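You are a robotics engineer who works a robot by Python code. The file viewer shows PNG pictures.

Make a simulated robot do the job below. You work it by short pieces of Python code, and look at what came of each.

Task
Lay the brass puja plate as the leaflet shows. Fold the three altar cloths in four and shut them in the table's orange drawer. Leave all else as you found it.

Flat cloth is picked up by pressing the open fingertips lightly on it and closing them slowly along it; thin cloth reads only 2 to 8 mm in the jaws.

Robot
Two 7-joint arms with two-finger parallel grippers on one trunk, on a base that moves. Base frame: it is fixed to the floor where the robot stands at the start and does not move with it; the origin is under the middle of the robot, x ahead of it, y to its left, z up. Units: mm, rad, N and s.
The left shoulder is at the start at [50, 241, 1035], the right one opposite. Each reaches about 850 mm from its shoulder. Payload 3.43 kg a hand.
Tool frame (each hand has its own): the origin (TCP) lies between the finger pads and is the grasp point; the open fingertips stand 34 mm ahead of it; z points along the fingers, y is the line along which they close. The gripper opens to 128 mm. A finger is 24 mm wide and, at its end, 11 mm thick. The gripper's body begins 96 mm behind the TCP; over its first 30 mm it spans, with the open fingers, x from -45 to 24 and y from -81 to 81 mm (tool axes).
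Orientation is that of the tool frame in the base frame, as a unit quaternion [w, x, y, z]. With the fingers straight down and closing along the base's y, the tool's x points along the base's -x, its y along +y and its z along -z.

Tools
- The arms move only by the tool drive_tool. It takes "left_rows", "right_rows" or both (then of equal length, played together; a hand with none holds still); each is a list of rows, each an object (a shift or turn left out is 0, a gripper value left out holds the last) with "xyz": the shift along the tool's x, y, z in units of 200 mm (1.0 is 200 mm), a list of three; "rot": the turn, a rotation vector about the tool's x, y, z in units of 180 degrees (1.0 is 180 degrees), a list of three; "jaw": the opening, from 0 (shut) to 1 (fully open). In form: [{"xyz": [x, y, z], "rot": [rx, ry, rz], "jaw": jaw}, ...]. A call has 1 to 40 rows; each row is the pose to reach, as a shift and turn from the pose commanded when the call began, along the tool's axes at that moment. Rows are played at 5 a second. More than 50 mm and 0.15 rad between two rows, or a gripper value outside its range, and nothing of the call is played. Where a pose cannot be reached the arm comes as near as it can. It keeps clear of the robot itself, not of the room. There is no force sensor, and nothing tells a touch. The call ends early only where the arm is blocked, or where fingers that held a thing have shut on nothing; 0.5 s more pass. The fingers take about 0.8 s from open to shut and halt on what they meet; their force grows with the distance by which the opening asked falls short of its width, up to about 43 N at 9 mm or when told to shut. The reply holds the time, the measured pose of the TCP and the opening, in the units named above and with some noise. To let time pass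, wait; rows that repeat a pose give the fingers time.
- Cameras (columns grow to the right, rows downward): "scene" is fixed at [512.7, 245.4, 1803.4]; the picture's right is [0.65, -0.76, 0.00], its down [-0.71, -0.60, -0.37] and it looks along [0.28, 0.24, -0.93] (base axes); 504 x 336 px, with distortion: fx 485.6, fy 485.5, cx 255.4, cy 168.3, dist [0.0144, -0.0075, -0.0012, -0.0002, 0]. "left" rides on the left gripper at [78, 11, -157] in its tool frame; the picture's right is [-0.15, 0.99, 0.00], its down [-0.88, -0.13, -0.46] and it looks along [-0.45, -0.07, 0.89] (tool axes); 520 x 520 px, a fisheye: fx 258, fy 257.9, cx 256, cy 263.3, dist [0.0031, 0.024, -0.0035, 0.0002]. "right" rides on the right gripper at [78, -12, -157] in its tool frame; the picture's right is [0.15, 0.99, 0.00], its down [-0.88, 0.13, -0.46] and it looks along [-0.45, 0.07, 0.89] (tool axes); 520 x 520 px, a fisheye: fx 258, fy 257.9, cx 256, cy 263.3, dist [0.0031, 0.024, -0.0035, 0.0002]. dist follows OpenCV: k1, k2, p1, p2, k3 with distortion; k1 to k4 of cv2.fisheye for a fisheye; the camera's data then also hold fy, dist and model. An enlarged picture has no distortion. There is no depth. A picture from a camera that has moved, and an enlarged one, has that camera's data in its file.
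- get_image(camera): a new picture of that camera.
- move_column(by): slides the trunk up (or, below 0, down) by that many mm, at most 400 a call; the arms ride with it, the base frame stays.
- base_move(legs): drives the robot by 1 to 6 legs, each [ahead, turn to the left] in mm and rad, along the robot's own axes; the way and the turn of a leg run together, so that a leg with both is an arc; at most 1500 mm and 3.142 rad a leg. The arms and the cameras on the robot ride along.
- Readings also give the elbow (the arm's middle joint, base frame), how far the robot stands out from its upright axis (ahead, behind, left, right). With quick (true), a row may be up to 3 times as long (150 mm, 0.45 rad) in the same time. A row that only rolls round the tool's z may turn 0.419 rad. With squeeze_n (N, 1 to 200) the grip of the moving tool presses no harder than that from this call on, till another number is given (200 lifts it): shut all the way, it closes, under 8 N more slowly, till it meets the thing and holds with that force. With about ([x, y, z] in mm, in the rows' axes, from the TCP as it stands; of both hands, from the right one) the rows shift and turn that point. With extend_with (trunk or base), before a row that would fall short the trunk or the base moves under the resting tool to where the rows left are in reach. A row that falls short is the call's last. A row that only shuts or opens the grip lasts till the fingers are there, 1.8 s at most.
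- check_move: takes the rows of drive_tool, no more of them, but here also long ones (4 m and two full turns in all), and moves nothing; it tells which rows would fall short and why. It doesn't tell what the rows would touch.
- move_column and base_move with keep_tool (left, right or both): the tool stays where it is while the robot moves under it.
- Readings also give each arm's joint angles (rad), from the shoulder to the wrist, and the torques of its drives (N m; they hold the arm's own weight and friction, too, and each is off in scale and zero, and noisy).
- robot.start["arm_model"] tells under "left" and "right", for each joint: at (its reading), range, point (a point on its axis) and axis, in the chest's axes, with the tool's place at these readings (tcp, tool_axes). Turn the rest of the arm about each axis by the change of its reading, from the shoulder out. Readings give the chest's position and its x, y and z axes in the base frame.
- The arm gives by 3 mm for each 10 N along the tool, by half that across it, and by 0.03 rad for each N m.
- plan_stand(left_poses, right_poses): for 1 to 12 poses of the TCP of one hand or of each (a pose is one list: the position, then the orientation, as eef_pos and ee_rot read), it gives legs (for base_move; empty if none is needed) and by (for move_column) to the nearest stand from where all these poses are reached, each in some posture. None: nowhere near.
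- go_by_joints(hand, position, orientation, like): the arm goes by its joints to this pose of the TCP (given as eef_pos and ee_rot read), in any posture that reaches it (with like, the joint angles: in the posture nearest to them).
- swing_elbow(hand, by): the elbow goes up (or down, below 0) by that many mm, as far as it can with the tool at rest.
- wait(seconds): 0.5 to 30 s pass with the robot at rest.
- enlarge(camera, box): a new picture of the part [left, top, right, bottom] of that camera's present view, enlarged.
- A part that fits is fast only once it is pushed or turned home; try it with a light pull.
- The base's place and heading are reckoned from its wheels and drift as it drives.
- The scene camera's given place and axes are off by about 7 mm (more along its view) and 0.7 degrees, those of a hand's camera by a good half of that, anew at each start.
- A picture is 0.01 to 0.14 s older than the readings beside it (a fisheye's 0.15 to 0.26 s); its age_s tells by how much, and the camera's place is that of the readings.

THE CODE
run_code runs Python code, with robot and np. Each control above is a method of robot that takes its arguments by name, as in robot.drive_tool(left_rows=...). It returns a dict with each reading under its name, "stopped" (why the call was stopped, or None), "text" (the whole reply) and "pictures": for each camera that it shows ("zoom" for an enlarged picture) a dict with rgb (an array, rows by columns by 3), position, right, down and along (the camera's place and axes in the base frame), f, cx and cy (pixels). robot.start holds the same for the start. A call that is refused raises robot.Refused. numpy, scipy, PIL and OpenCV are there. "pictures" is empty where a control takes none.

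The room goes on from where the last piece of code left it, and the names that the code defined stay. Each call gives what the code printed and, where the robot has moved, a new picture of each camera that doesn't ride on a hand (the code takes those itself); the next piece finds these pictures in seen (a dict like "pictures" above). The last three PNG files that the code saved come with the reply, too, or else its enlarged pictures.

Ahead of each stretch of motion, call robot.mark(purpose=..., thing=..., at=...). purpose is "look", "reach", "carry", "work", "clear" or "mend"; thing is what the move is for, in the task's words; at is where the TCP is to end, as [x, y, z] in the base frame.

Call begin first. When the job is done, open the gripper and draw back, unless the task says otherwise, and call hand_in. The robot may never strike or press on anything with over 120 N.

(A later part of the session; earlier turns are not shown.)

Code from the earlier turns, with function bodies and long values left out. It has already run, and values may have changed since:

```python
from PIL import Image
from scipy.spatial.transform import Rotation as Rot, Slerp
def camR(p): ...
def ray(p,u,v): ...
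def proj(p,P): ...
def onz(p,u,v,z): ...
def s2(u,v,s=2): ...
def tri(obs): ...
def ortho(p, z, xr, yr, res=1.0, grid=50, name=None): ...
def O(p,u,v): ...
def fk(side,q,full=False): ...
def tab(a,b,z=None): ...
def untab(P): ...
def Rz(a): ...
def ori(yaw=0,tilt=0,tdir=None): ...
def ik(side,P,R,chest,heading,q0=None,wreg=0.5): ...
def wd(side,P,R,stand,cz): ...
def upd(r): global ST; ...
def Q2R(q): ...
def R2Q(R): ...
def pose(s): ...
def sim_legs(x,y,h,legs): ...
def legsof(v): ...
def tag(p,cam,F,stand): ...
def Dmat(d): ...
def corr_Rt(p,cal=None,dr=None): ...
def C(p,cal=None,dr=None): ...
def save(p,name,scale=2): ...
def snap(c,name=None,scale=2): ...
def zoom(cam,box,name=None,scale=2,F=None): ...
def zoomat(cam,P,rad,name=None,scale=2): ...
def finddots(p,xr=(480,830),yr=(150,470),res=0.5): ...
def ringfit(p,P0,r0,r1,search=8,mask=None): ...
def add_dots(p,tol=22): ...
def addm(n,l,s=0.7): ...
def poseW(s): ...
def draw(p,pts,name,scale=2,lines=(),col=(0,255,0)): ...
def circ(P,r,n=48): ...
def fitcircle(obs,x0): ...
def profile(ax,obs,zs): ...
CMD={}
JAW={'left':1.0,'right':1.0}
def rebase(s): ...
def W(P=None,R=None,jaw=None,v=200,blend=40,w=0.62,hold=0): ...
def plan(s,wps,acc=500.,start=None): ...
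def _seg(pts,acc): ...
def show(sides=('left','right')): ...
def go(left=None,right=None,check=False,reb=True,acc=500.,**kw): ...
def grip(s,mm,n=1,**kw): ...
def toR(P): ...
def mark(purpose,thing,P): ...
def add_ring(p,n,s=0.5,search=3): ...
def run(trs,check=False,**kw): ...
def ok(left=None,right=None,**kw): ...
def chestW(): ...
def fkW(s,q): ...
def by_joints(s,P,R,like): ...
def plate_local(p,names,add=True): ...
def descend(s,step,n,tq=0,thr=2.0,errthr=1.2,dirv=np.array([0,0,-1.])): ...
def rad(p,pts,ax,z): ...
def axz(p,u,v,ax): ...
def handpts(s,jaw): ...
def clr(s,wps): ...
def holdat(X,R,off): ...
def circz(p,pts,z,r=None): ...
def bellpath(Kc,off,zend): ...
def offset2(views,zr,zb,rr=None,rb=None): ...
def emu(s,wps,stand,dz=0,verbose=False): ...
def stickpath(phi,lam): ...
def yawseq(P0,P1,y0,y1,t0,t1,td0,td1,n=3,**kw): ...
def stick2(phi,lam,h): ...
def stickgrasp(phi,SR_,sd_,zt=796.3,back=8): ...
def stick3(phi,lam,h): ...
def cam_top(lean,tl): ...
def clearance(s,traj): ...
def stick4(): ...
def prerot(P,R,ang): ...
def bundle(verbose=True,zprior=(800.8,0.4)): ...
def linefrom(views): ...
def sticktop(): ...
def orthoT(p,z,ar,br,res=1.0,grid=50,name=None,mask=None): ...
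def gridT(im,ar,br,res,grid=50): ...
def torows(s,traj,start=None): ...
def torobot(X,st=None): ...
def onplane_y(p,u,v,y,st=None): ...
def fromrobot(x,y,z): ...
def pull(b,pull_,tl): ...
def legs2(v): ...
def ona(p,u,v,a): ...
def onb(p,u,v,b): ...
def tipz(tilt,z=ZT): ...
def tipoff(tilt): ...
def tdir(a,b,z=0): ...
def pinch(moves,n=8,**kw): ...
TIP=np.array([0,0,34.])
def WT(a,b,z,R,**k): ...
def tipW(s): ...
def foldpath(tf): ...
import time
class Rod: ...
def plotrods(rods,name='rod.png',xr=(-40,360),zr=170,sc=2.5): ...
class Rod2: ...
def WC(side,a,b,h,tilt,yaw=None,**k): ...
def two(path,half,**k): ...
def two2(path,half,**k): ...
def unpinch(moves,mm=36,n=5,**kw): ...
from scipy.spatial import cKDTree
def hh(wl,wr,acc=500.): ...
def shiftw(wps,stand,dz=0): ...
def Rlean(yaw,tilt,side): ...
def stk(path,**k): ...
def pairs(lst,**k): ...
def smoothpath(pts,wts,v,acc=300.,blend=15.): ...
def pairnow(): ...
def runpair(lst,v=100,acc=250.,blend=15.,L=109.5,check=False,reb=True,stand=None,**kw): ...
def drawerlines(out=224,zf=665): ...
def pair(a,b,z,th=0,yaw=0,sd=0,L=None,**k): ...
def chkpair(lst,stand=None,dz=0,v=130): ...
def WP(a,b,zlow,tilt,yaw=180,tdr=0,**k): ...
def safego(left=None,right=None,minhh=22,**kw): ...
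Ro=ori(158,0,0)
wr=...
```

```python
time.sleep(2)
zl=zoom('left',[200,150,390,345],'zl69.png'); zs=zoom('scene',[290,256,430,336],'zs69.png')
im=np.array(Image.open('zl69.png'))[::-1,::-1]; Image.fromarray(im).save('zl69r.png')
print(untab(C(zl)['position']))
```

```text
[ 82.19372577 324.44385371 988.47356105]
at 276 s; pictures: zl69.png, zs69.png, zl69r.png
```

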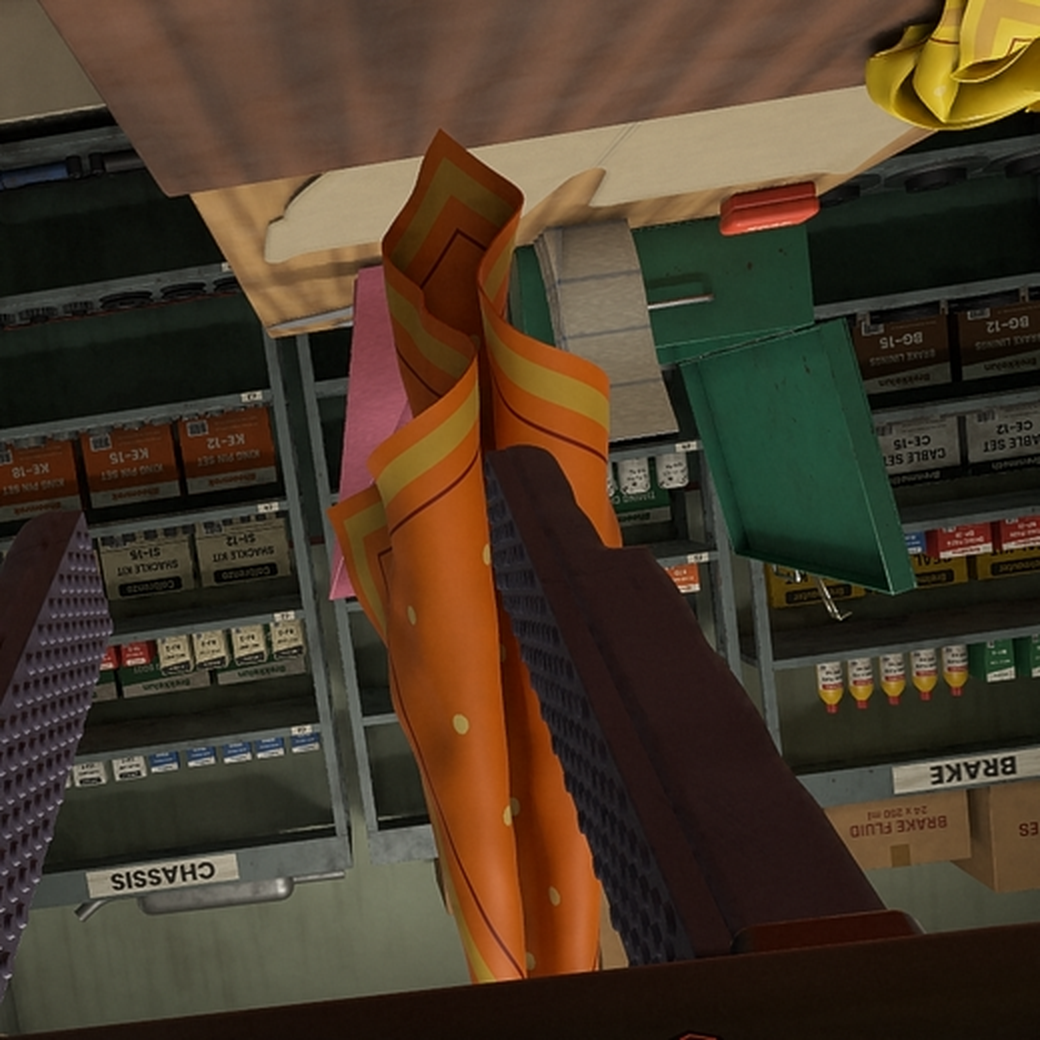

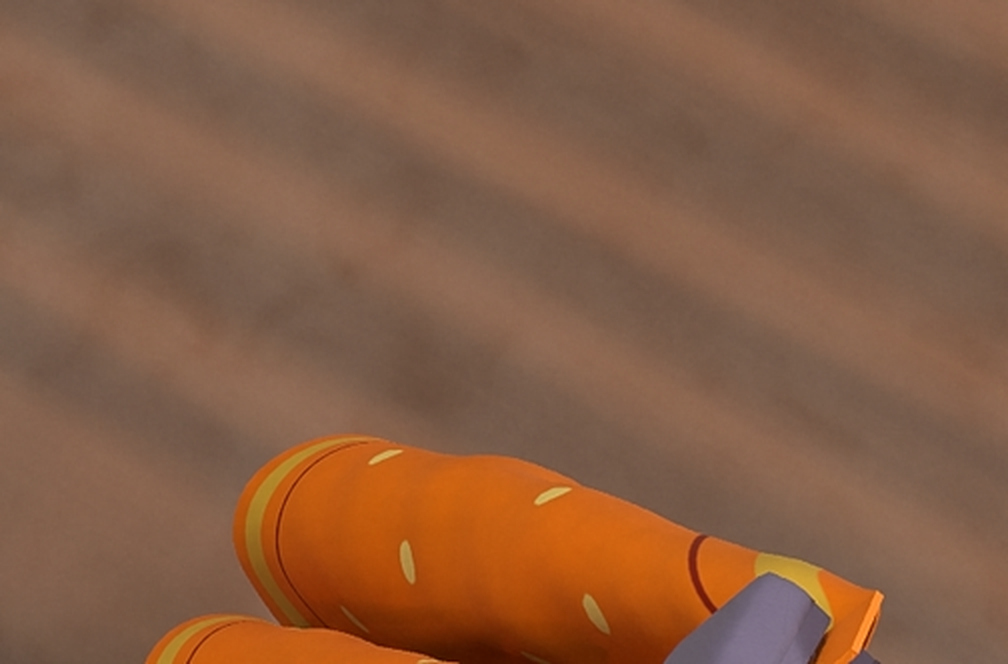

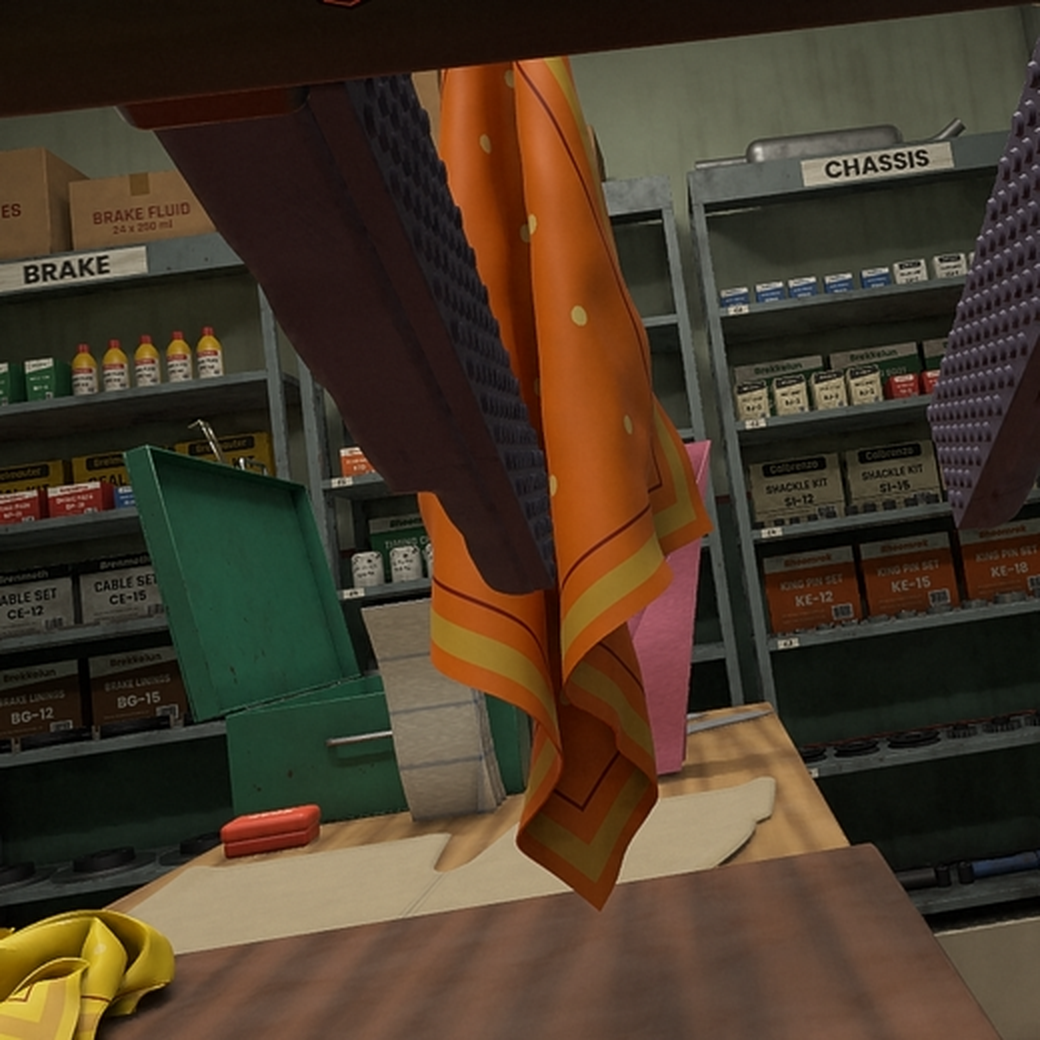

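```python
wr=[WT(130,-170,1270,ori(98,40,0),v=100,w=0.45)]
later=[WT(215,-150,1115,ori(90,20,0)),WT(40,-150,960,ori(90,5,0)),WT(150,-150,805,ori(90,0,0))]
ok(right=wr+later)
ok(left=[WT(120,-90,975,ori(-90,80,-90)),WT(215,130,1115,ori(-90,20,0)),WT(40,130,960,ori(-90,5,0)),WT(150,130,805,ori(-90,0,0))])
```

```text
29 rows; every row is in reach
28 rows; every row is in reach
at 276 s; pictures: scene
```

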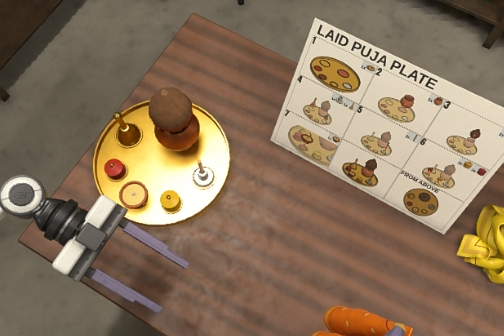

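```python
wr=[WT(150,-160,1270,ori(98,40,0),v=100,w=0.45)]
mark('carry','orange altar cloth',wr[-1]['P'])
safego(right=wr,acc=200); time.sleep(3)
def rot180(name):
    im=np.array(Image.open(name))[::-1,::-1]; Image.fromarray(im).save(name)
def r2(u,v): return (1039-u,1039-v)
zl=zoom('left',[200,150,390,345],'zl70.png'); rot180('zl70.png'); zs=zoom('scene',[250,236,410,336],'zs70.png'); pR=snap('right','R70.png')
```

```text
15 rows; every row is in reach
t 279.5 16 rows
right tab [ 128.7 -160.8 1295.5] err [-0.7  0.7  0.5] rot err 0.0047 open 2.9 q [2.31, 0.75, -1.57, 1.9, -1.54, 1.6, 2.58] elb [-121. -429. 1379.]
at 282 s; pictures: scene, zl70.png, zs70.png, R70.png
```

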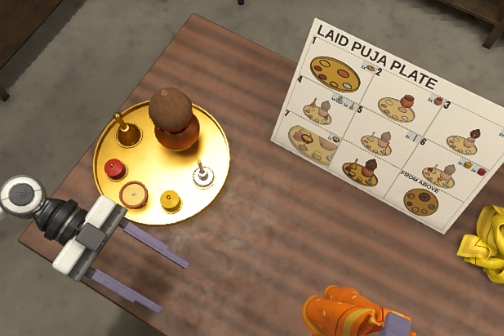

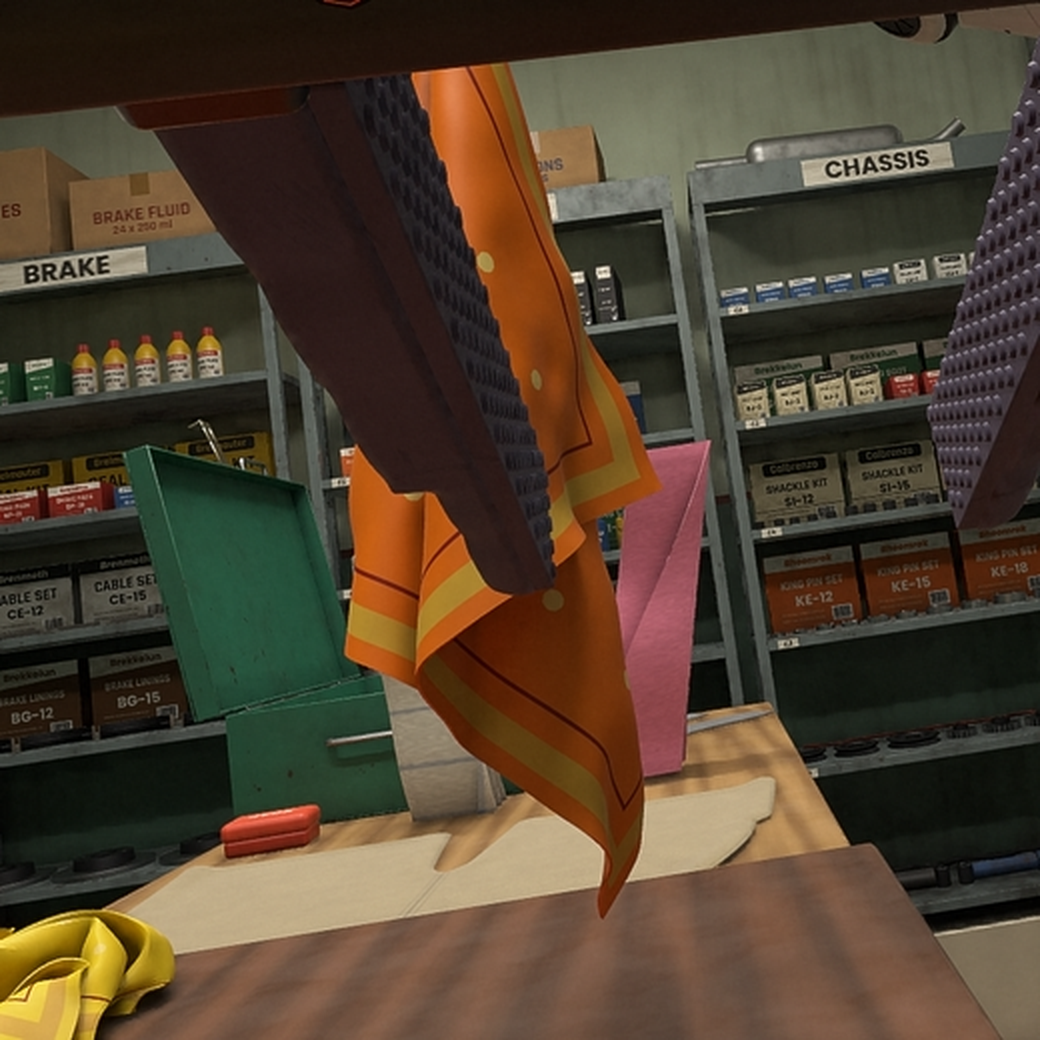

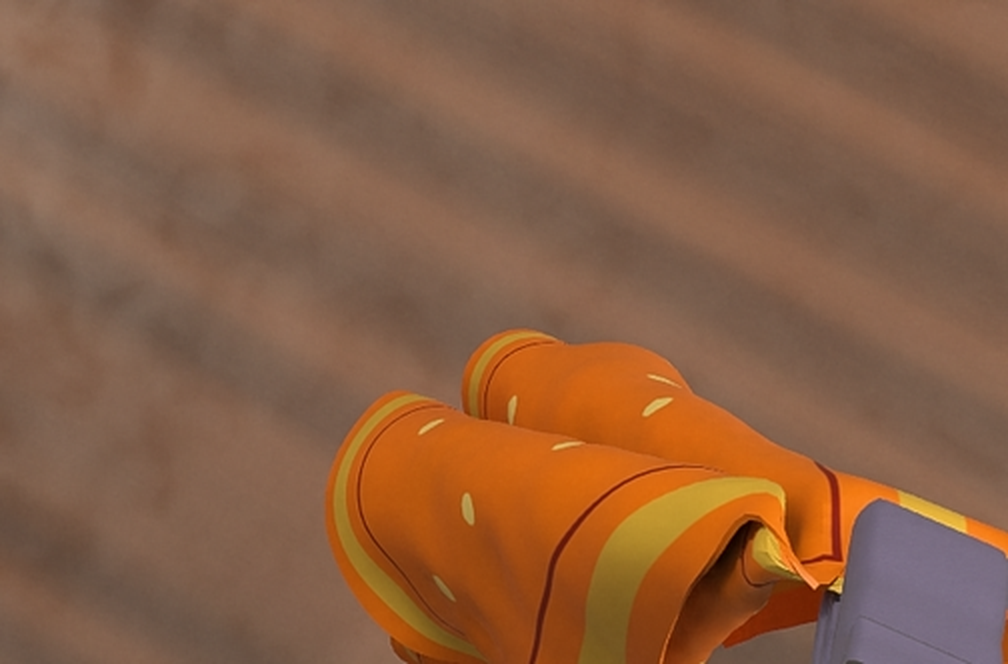

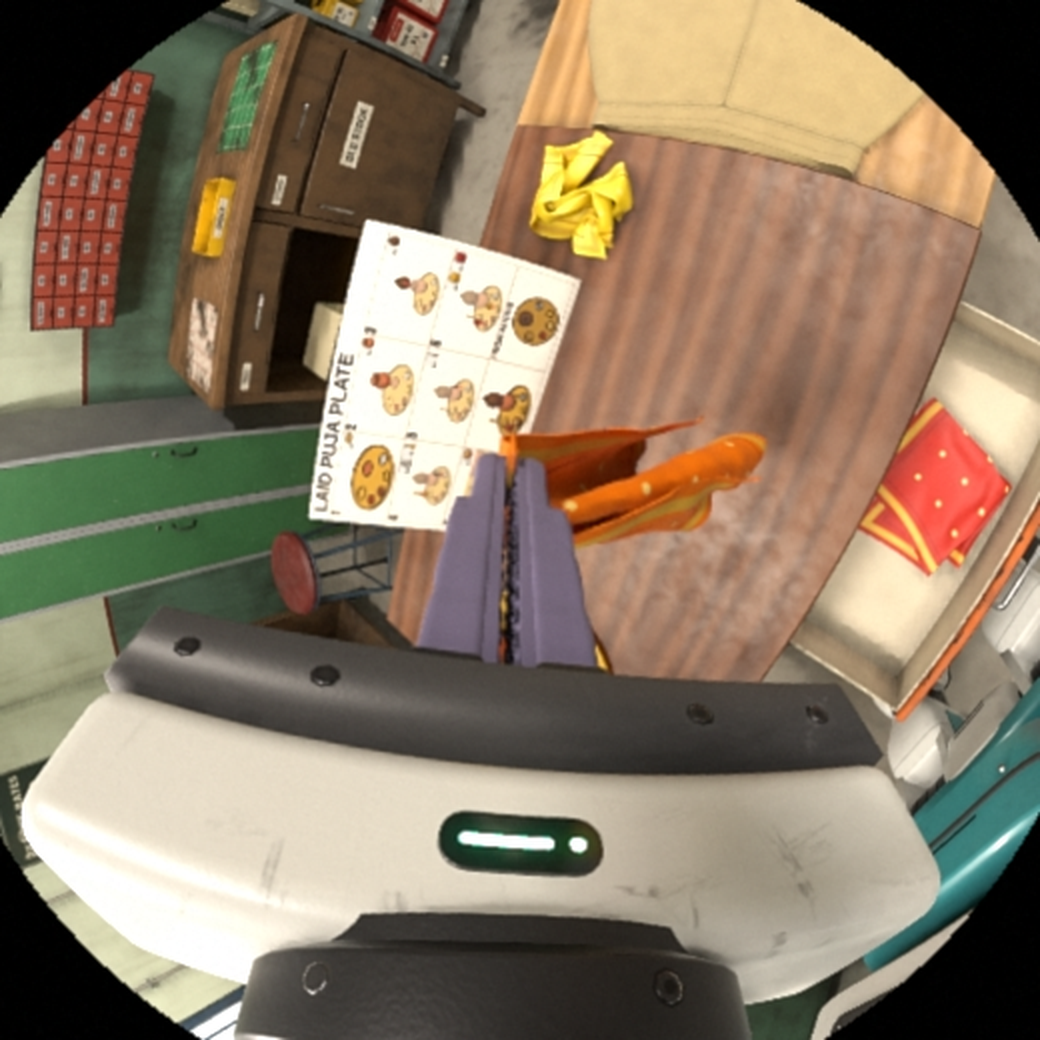

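```python
time.sleep(2)
zr=zoom('right',[280,195,395,300],'zr71.png'); zl=zoom('left',[245,205,315,275],'zl71.png'); rot180('zl71.png')
```

```text
at 282 s; pictures: zr71.png, zl71.png
```

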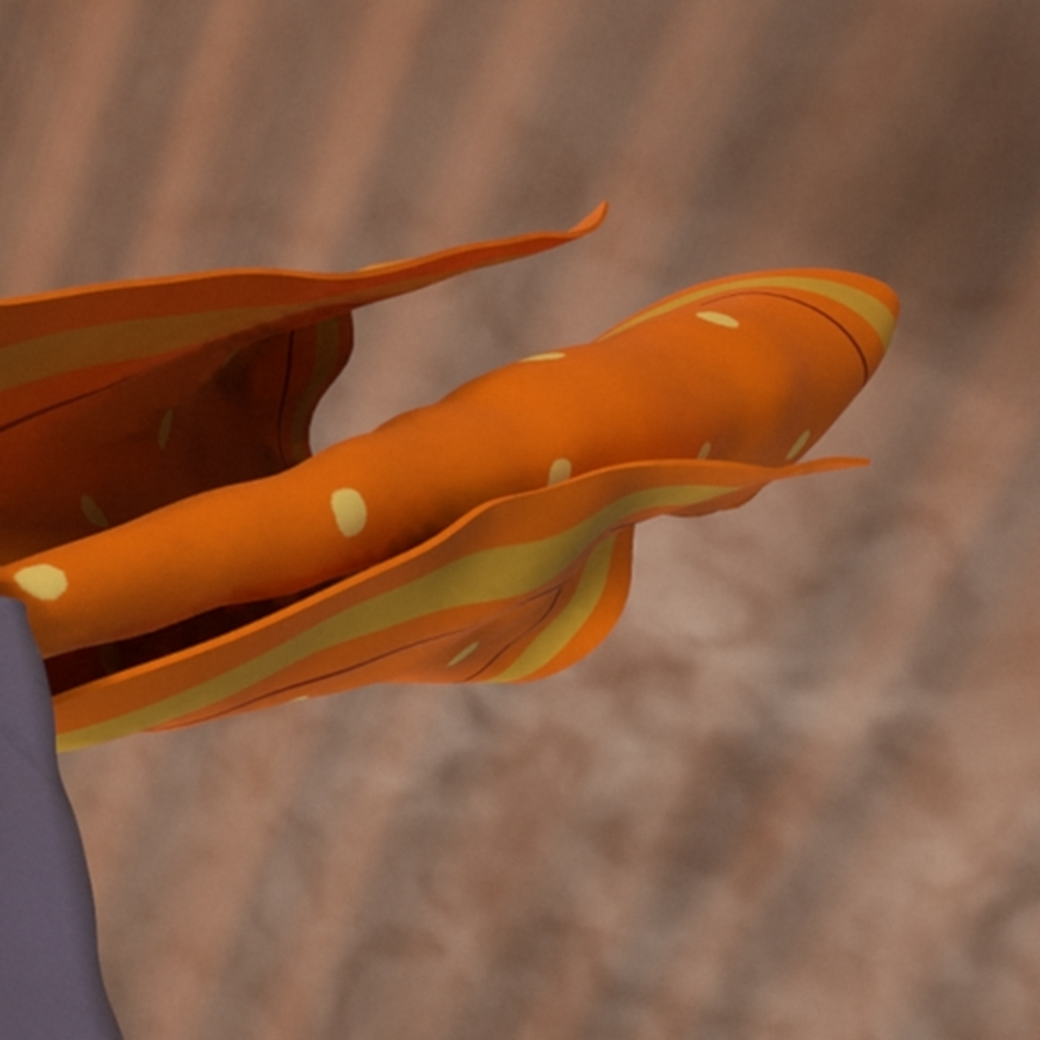

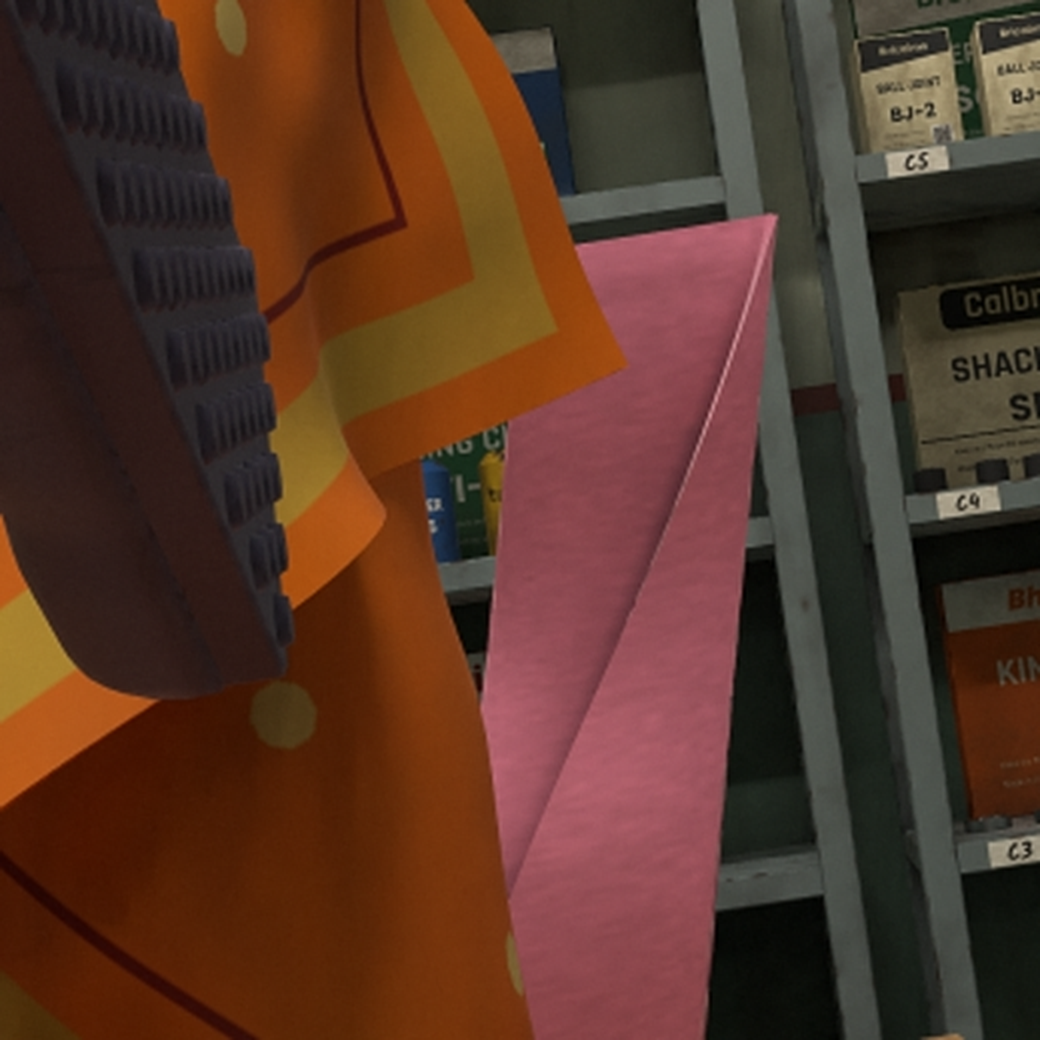

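```python
cr=C(zr); cl=C(zl)
def curve_match(c1,uv1,c2,poly):
    """3D point on ray uv1 of c1 that best lies on polyline poly (shown px) of c2"""
    poly=np.array(poly,float); P=np.vstack([np.linspace(p,q,25) for p,q in zip(poly[:-1],poly[1:])])
    r=[tri([O(c1,*uv1),O(c2,*p)]) for p in P]; k=int(np.argmin([x[1][0] for x in r])); return untab(r[k][0]).round(1),r[k][1][0],P[k].round()
X,e=tri([O(cr,868,463),O(cl,*r2(627,365))]); print('tip',untab(X).round(1),e)
up=[(868,463),(800,465),(700,460),(620,464),(500,500),(400,555),(250,622),(60,695)]
lo=[(868,463),(770,482),(740,506),(690,516),(633,524),(630,590),(600,645),(540,680),(470,684)]
for uv in ((575,243),(520,95),(465,0)): print('up',curve_match(cl,r2(*uv),cr,up))
for uv in ((510,420),(420,458),(370,480),(385,515),(290,590)): print('low',curve_match(cl,r2(*uv),cr,lo))
print('corner2',[untab(onz(cr,*s2(606,204),z)).round() for z in (965,985)],'mid fold',[untab(onz(cr,*s2(898,300),z)).round() for z in (900,930)])
print(tipW('right'))
```

```text
tip [  92.  -164.4 1028.9] [0.6, 0.6]
up (array([  96. , -164.5, 1045.8]), 0.0, array([828., 464.]))
up (array([ 100.5, -164.9, 1066.5]), 0.1, array([775., 464.]))
up (array([ 106. , -164.4, 1080.1]), 0.1, array([721., 461.]))
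low (array([ 106.9, -152.2, 1022.9]), 0.0, array([768., 484.]))
low (array([ 118. , -139.1, 1018.9]), 0.0, array([685., 517.]))
low (array([ 124. , -134.6, 1016.8]), 0.0, array([650., 522.]))
low (array([ 122.7, -135.1, 1012.3]), 0.1, array([664., 520.]))
low (array([ 130.4,  -92.4, 1003.3]), 0.1, array([550., 674.]))
corner2 [array([ 174., -181.,  965.]), array([ 168., -183.,  985.])] mid fold [array([ 121., -177.,  900.]), array([ 116., -181.,  930.])]
[ 150.60380766 -160.85821888 1269.50009202]
at 282 s; pictures: none, as the robot has not moved
```

```python
zs=zoom('scene',[330,283,420,336],'zs72.png'); zr2=zoom('right',[225,195,315,295],'zr72.png')
```

```text
at 282 s; pictures: zs72.png, zr72.png
```

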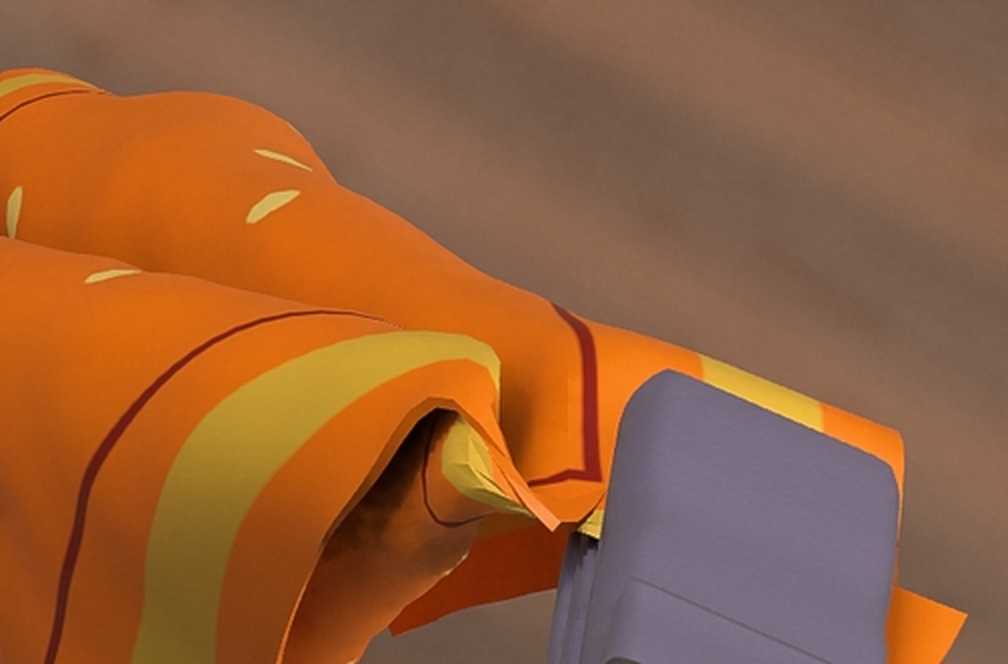

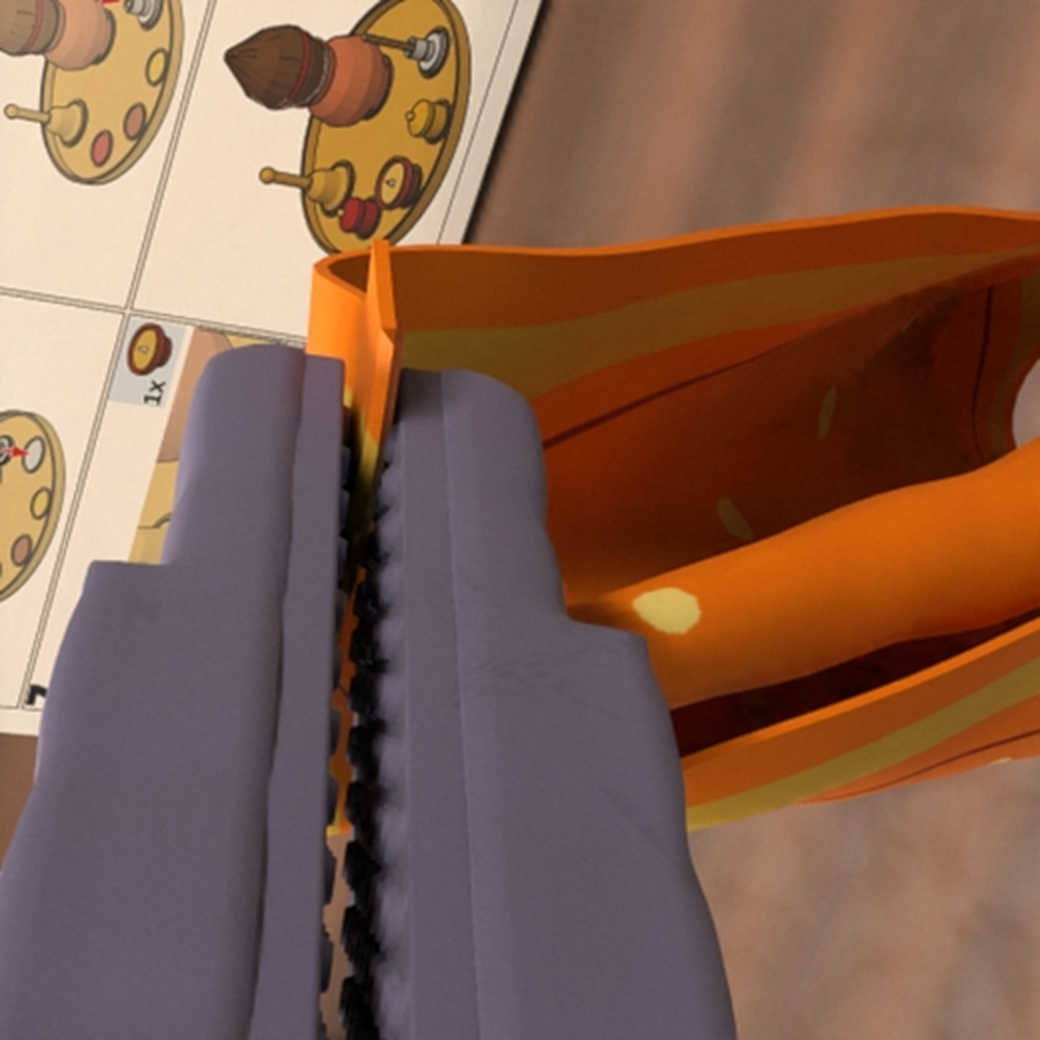

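```python
def Rside(az,pitch):
    """tool pointing along azimuth az, pitch down from horizontal, camera underneath, closing horizontal"""
    return ori(az,90-pitch,az)
for (ra,rb,yw),(la,lb,az) in (((285,-20,80),(150,0,-12)),((285,-60,80),(150,-35,-15)),((270,-40,76),(140,-10,-20))):
    wr=[WT(ra,rb,1258,ori(yw,40,0),v=110,w=0.4)]
    wl=[WT(110,110,1015,Rside(-60,15),v=110),WT(la,lb,1025,Rside(az,12),jaw=60,v=110)]
    ext=[WT(la+105,lb-22,1020,Rside(az,12))]
    print(min(hh(wl+ext,wr))); ok(left=wl+ext,right=wr)
clr('left',wl)
```

```text
206
15 rows; every row is in reach
207
15 rows; every row is in reach
207
14 rows; every row is in reach
left {'pot': (206, 0), 'bell': (235, 0), 'stick': (201, 0), 'red': (188, 0), 'yellow': (176, 0), 'lamp': (151, 0), 'leaflet': (373, 7), 'table': (159.0, 4)}
at 282 s; pictures: scene
```

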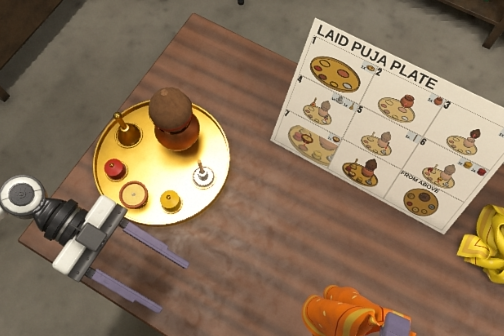

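```python
wr=[WT(285,-40,1260,ori(78,40,0),v=90,w=0.4)]
wl=[WT(105,100,1015,Rside(-55,15),v=110),WT(135,-10,1030,Rside(-5,12),jaw=60,v=110)]
mark('reach','orange altar cloth',wl[-1]['P'])
safego(left=wl,right=wr,acc=200); time.sleep(3)
pL=snap('left','L73.png'); rot180('L73.png'); zr=zoom('right',[270,185,405,320],'zr73.png'); zs=zoom('scene',[220,180,400,300],'zs73.png')
```

```text
13 rows; every row is in reach
t 285.8 14 rows
left tab [ 102.1   -6.5 1036.5] err [-0.1 -0.7  0.6] rot err 0.0019 open 61.4 q [1.0, 0.22, -1.62, 2.14, 2.75, 1.83, -1.68] elb [ -43.  299. 1051.]
right tab [ 263.1  -38.6 1285.8] err [ 0.2 -1.3  0.2] rot err 0.0061 open 2.9 q [2.14, 0.23, -1.63, 1.23, -1.66, 1.46, 2.79] elb [ -41. -283. 1383.]
at 288 s; pictures: scene, L73.png, zr73.png, zs73.png
```

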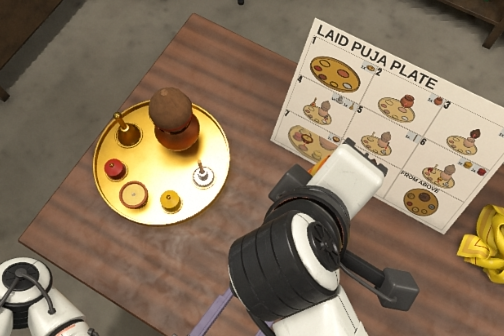

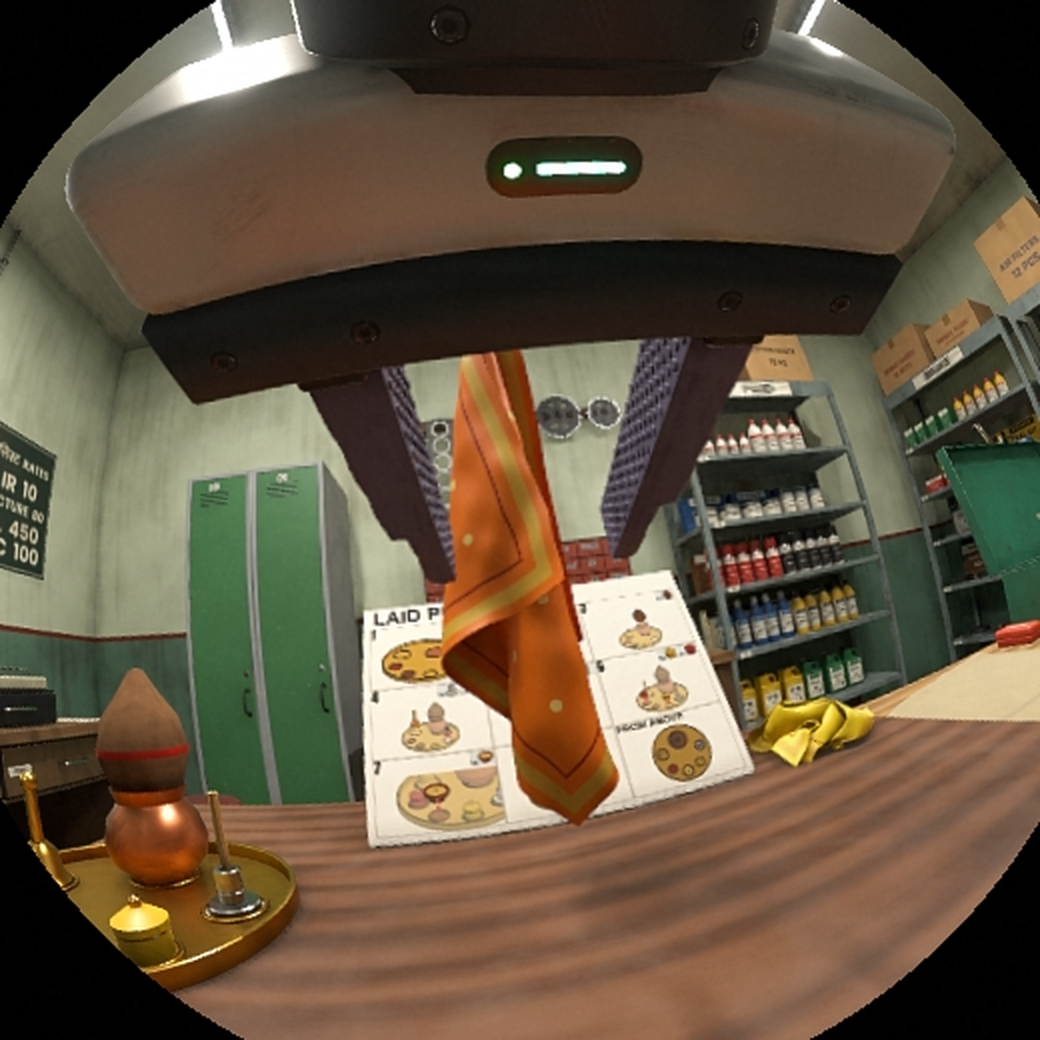

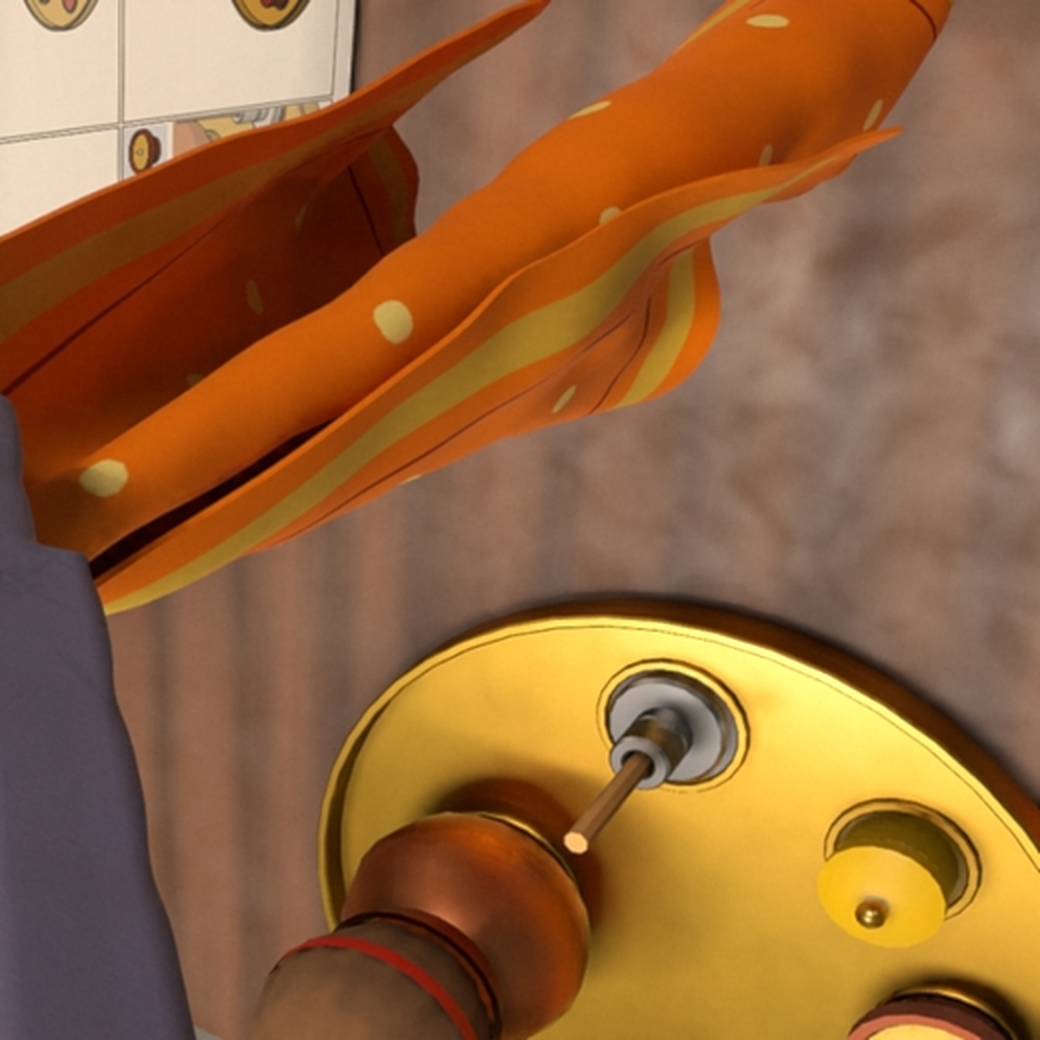

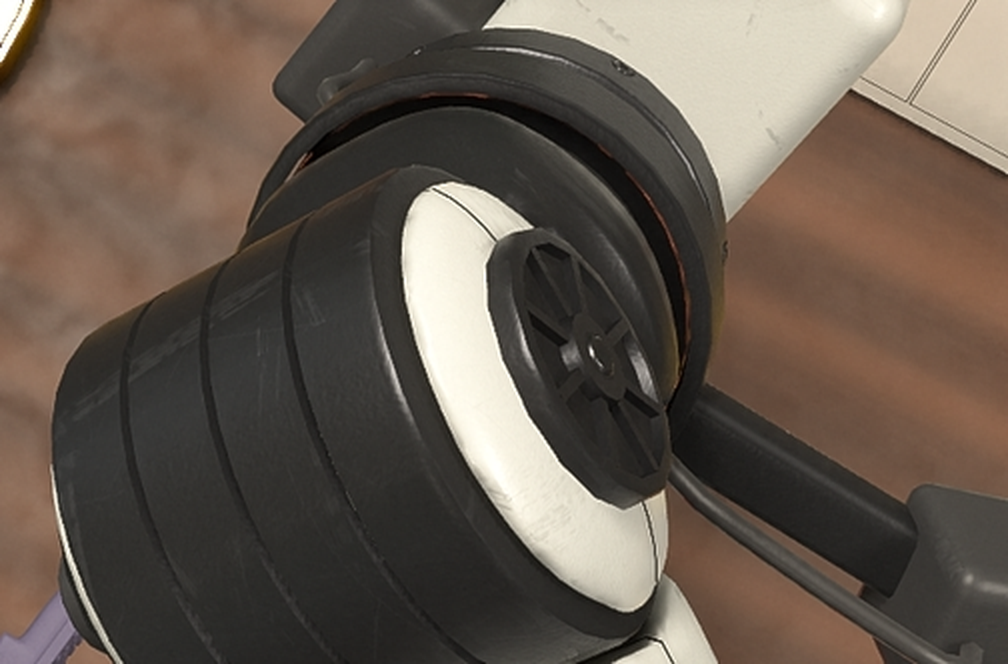

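```python
time.sleep(2)
zl=zoom('left',[215,195,305,285],'zl74.png'); rot180('zl74.png'); zr=zoom('right',[310,180,400,270],'zr74.png')
```

```text
at 288 s; pictures: zl74.png, zr74.png
```

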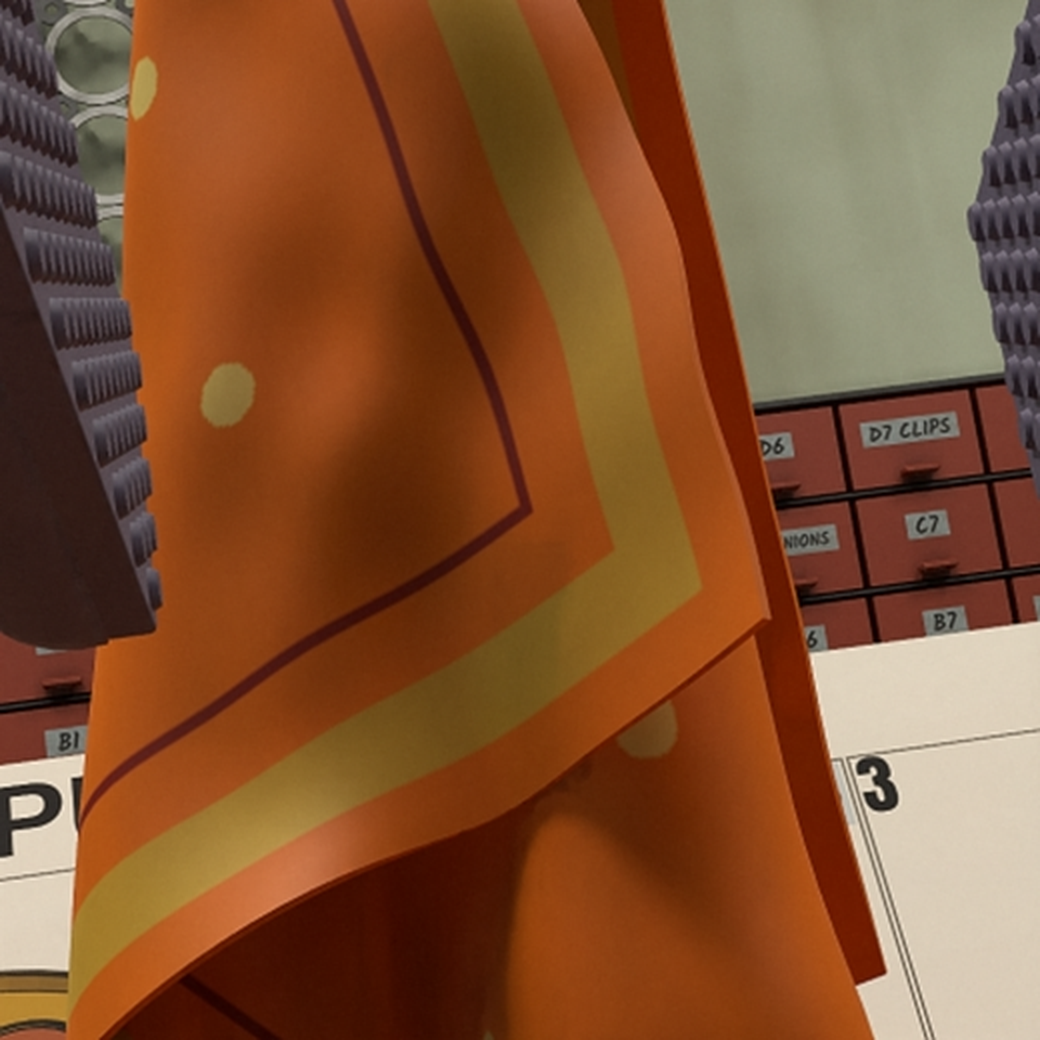

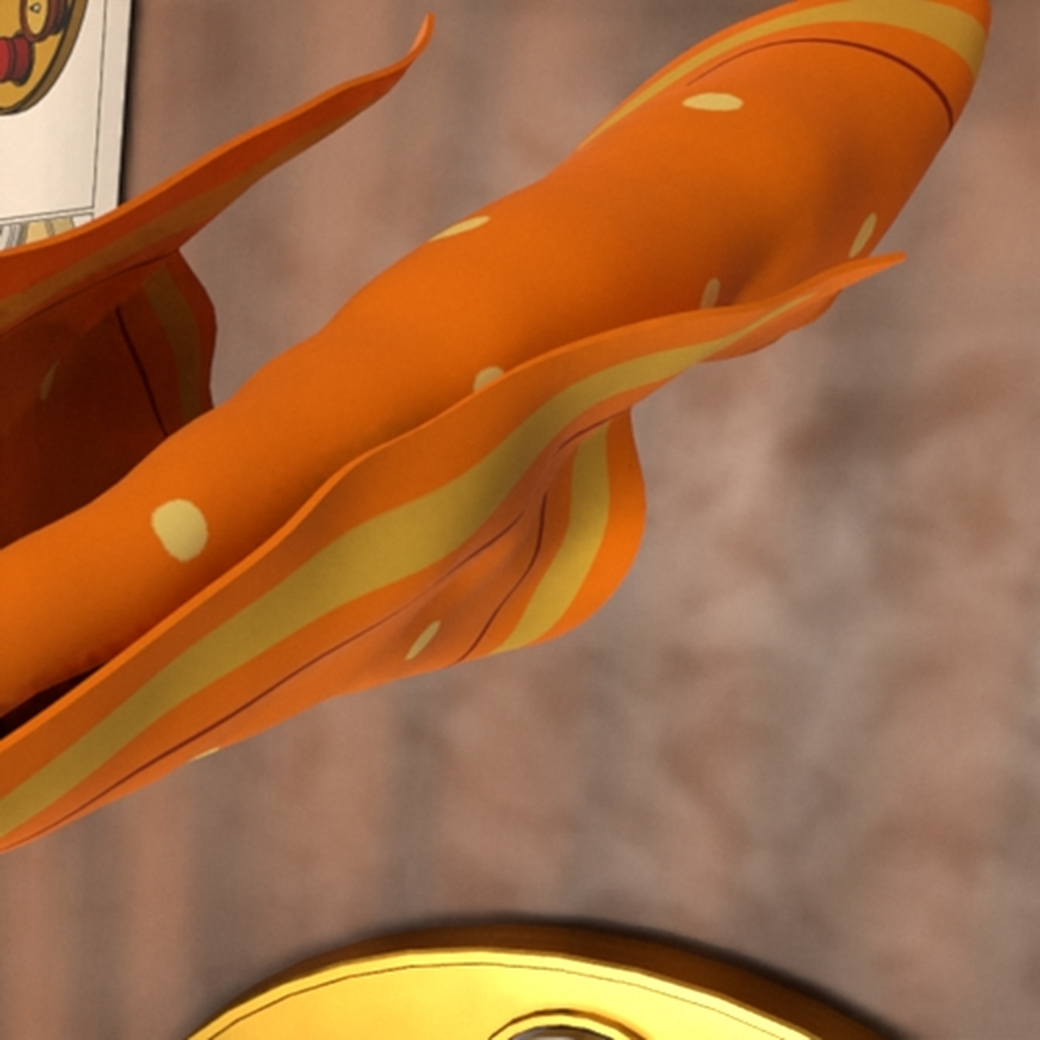

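```python
cr=C(zr); cl=C(zl)
X,e=tri([O(cr,905,256),O(cl,*r2(769,620))]); print('tip',untab(X).round(1),e); T3=untab(X)
up=[(905,256),(840,265),(750,303),(680,312),(560,345),(460,400),(345,465),(250,550),(0,740)]
lo=[(905,256),(842,290),(812,322),(760,348),(700,362),(632,408),(645,500),(625,580),(560,635),(470,658)]
for uv in ((735,470),(700,360),(680,245),(580,0)): print('up',curve_match(cl,r2(*uv),cr,up))
for uv in ((650,710),(515,808),(370,865),(250,930)): print('low',curve_match(cl,r2(*uv),cr,lo))
X,e=tri([O(cr,432,14),O(cl,*r2(886,973))]); print('corner2',untab(X).round(1),e)
for uv in ((710,293),(863,235),(487,378)):
    X,e=tri([O(cr,*uv),O(cl,*r2(648,730))]); print('dot on mid fold',untab(X).round(1),e)
print(tipW('left'))
```

```text
tip [ 226.9  -40.2 1025.8] [0.2, 0.2]
up (array([ 233.8,  -40.5, 1043.3]), 0.0, array([814., 276.]))
up (array([ 237.5,  -39.5, 1056.6]), 0.0, array([754., 301.]))
up (array([ 242.9,  -40.5, 1071.4]), 0.0, array([675., 313.]))
up (array([ 256.4,  -36. , 1107. ]), 0.0, array([460., 400.]))
low (array([ 239.2,  -28.2, 1019.6]), 0.0, array([803., 326.]))
low (array([ 259.5,  -14.7, 1012.9]), 0.0, array([655., 393.]))
low (array([ 259.8,    2.1, 1009. ]), 0.1, array([644., 492.]))
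low (array([ 261.7,   16.1, 1003.9]), 0.1, array([628., 567.]))
corner2 [308.9 -65.2 989.2] [0.2, 0.2]
dot on mid fold [ 252.7  -30.7 1018.6] [0.9, 0.9]
dot on mid fold [ 235.8  -33.9 1015.8] [6.8, 6.8]
dot on mid fold [ 279.3  -25.9 1023.8] [8.6, 8.6]
[ 135.20088137   -9.33112947 1029.42265257]
at 288 s; pictures: none, as the robot has not moved
```

```python
def runsync(lst,v=110,acc=250.,blend=20.,check=False,reb=True,start=None,**kw):
    """lst: [(tipL(a,b,z),RL,tipR,RR)]; starts from the present poses; both hands in step"""
    if reb: rebase('left'); rebase('right')
    s0=start or (untab(CMD['left'][0]+CMD['left'][1]@TIP),CMD['left'][1],untab(CMD['right'][0]+CMD['right'][1]@TIP),CMD['right'][1])
    lst=[s0]+list(lst); m=lst[len(lst)//2]; R0=(m[1],m[3])
    P=[np.r_[x[0],Rot.from_matrix(x[1]@R0[0].T).as_rotvec(),x[2],Rot.from_matrix(x[3]@R0[1].T).as_rotvec()] for x in lst]
    wt=np.array([1,1,1,230,230,230]*2)*0.75
    while True:
        Q=smoothpath(P,wt,v,acc,blend)
        trs={s:[] for s in('left','right')}
        for q in Q:
            for k,s in enumerate(('left','right')):
                R=Rot.from_rotvec(q[6*k+3:6*k+6]).as_matrix()@R0[k]; trs[s].append((holdat(tab(*q[6*k:6*k+3]),R,TIP),R,JAW[s]))
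        good=True
        for s in trs:
            t=[(CMD[s][0],CMD[s][1],0)]+trs[s] if start is None else trs[s]
            for p,q in zip(t[:-1],t[1:]):
                if np.linalg.norm(p[0]-q[0])>46 or Rot.from_matrix(p[1]@q[1].T).magnitude()>0.14: good=False
        if good: break
        v*=0.92
    d=[np.linalg.norm(l[0]+l[1]@TIP-r[0]-r[1]@TIP) for l,r in zip(trs['left'],trs['right'])]
    hd_=min(cKDTree(l[0]+handpts('left',l[2])@l[1].T).query(r[0]+handpts('right',r[2])@r[1].T)[0].min() for l,r in zip(trs['left'],trs['right']))
    print('span %.0f..%.0f hands %.0f'%(min(d),max(d),hd_),{s:{k:v_[0] for k,v_ in clearance(s,trs[s]).items() if v_[0]<70} for s in trs})
    if check: return 'short' not in run(trs,True)['text'] and hd_>20
    if hd_<20 or 'short' in run(trs,True)['text']: print('NOT RUN'); return None
    return run(trs,**kw)
Rg=Rside(8,18); G=np.array([246,-30,1037.])
now_r=(tipW('right'),poseW('right')[1])
def H2(a,b,z,t,half=139,sk=0,lean=0): return ((a+sk,b+half,z),Rlean(-90,t,lean),(a-sk,b-half,z),Rlean(90,t,-lean))
spread=[((240,60,1075),ori(-45,45,-35),(265,-105,1205),ori(84,32,0)),H2(235,0,1125,20,136)]
lay=[H2(200,0,1092,18),H2(60,0,965,6),H2(40,0,945,4),H2(150,0,812,0)]
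runsync([(G,Rg,*now_r)]+spread+lay,check=True,v=200)
```

```text
span 198..278 hands 99 {'left': {'table': 12.3}, 'right': {'table': 12.3}}
37 rows; left hand would fall short: row 9, 10, 11, 12, 13, 14, 15, 16, 17, 18, 19, 20, 21, 22, 23, 24, 25, 26, 27, 28, 29, 30, 31, 32, 33, 34, 35, 36, 37 (row 9: joint 5, 7 at its end (1 is at the shoulder); short by 17.0 mm and 0.14 rad; another posture of the arm reaches the last pose; with extend_with the robot looks for a place from which the rows are in reach)
at 288 s; pictures: scene
```

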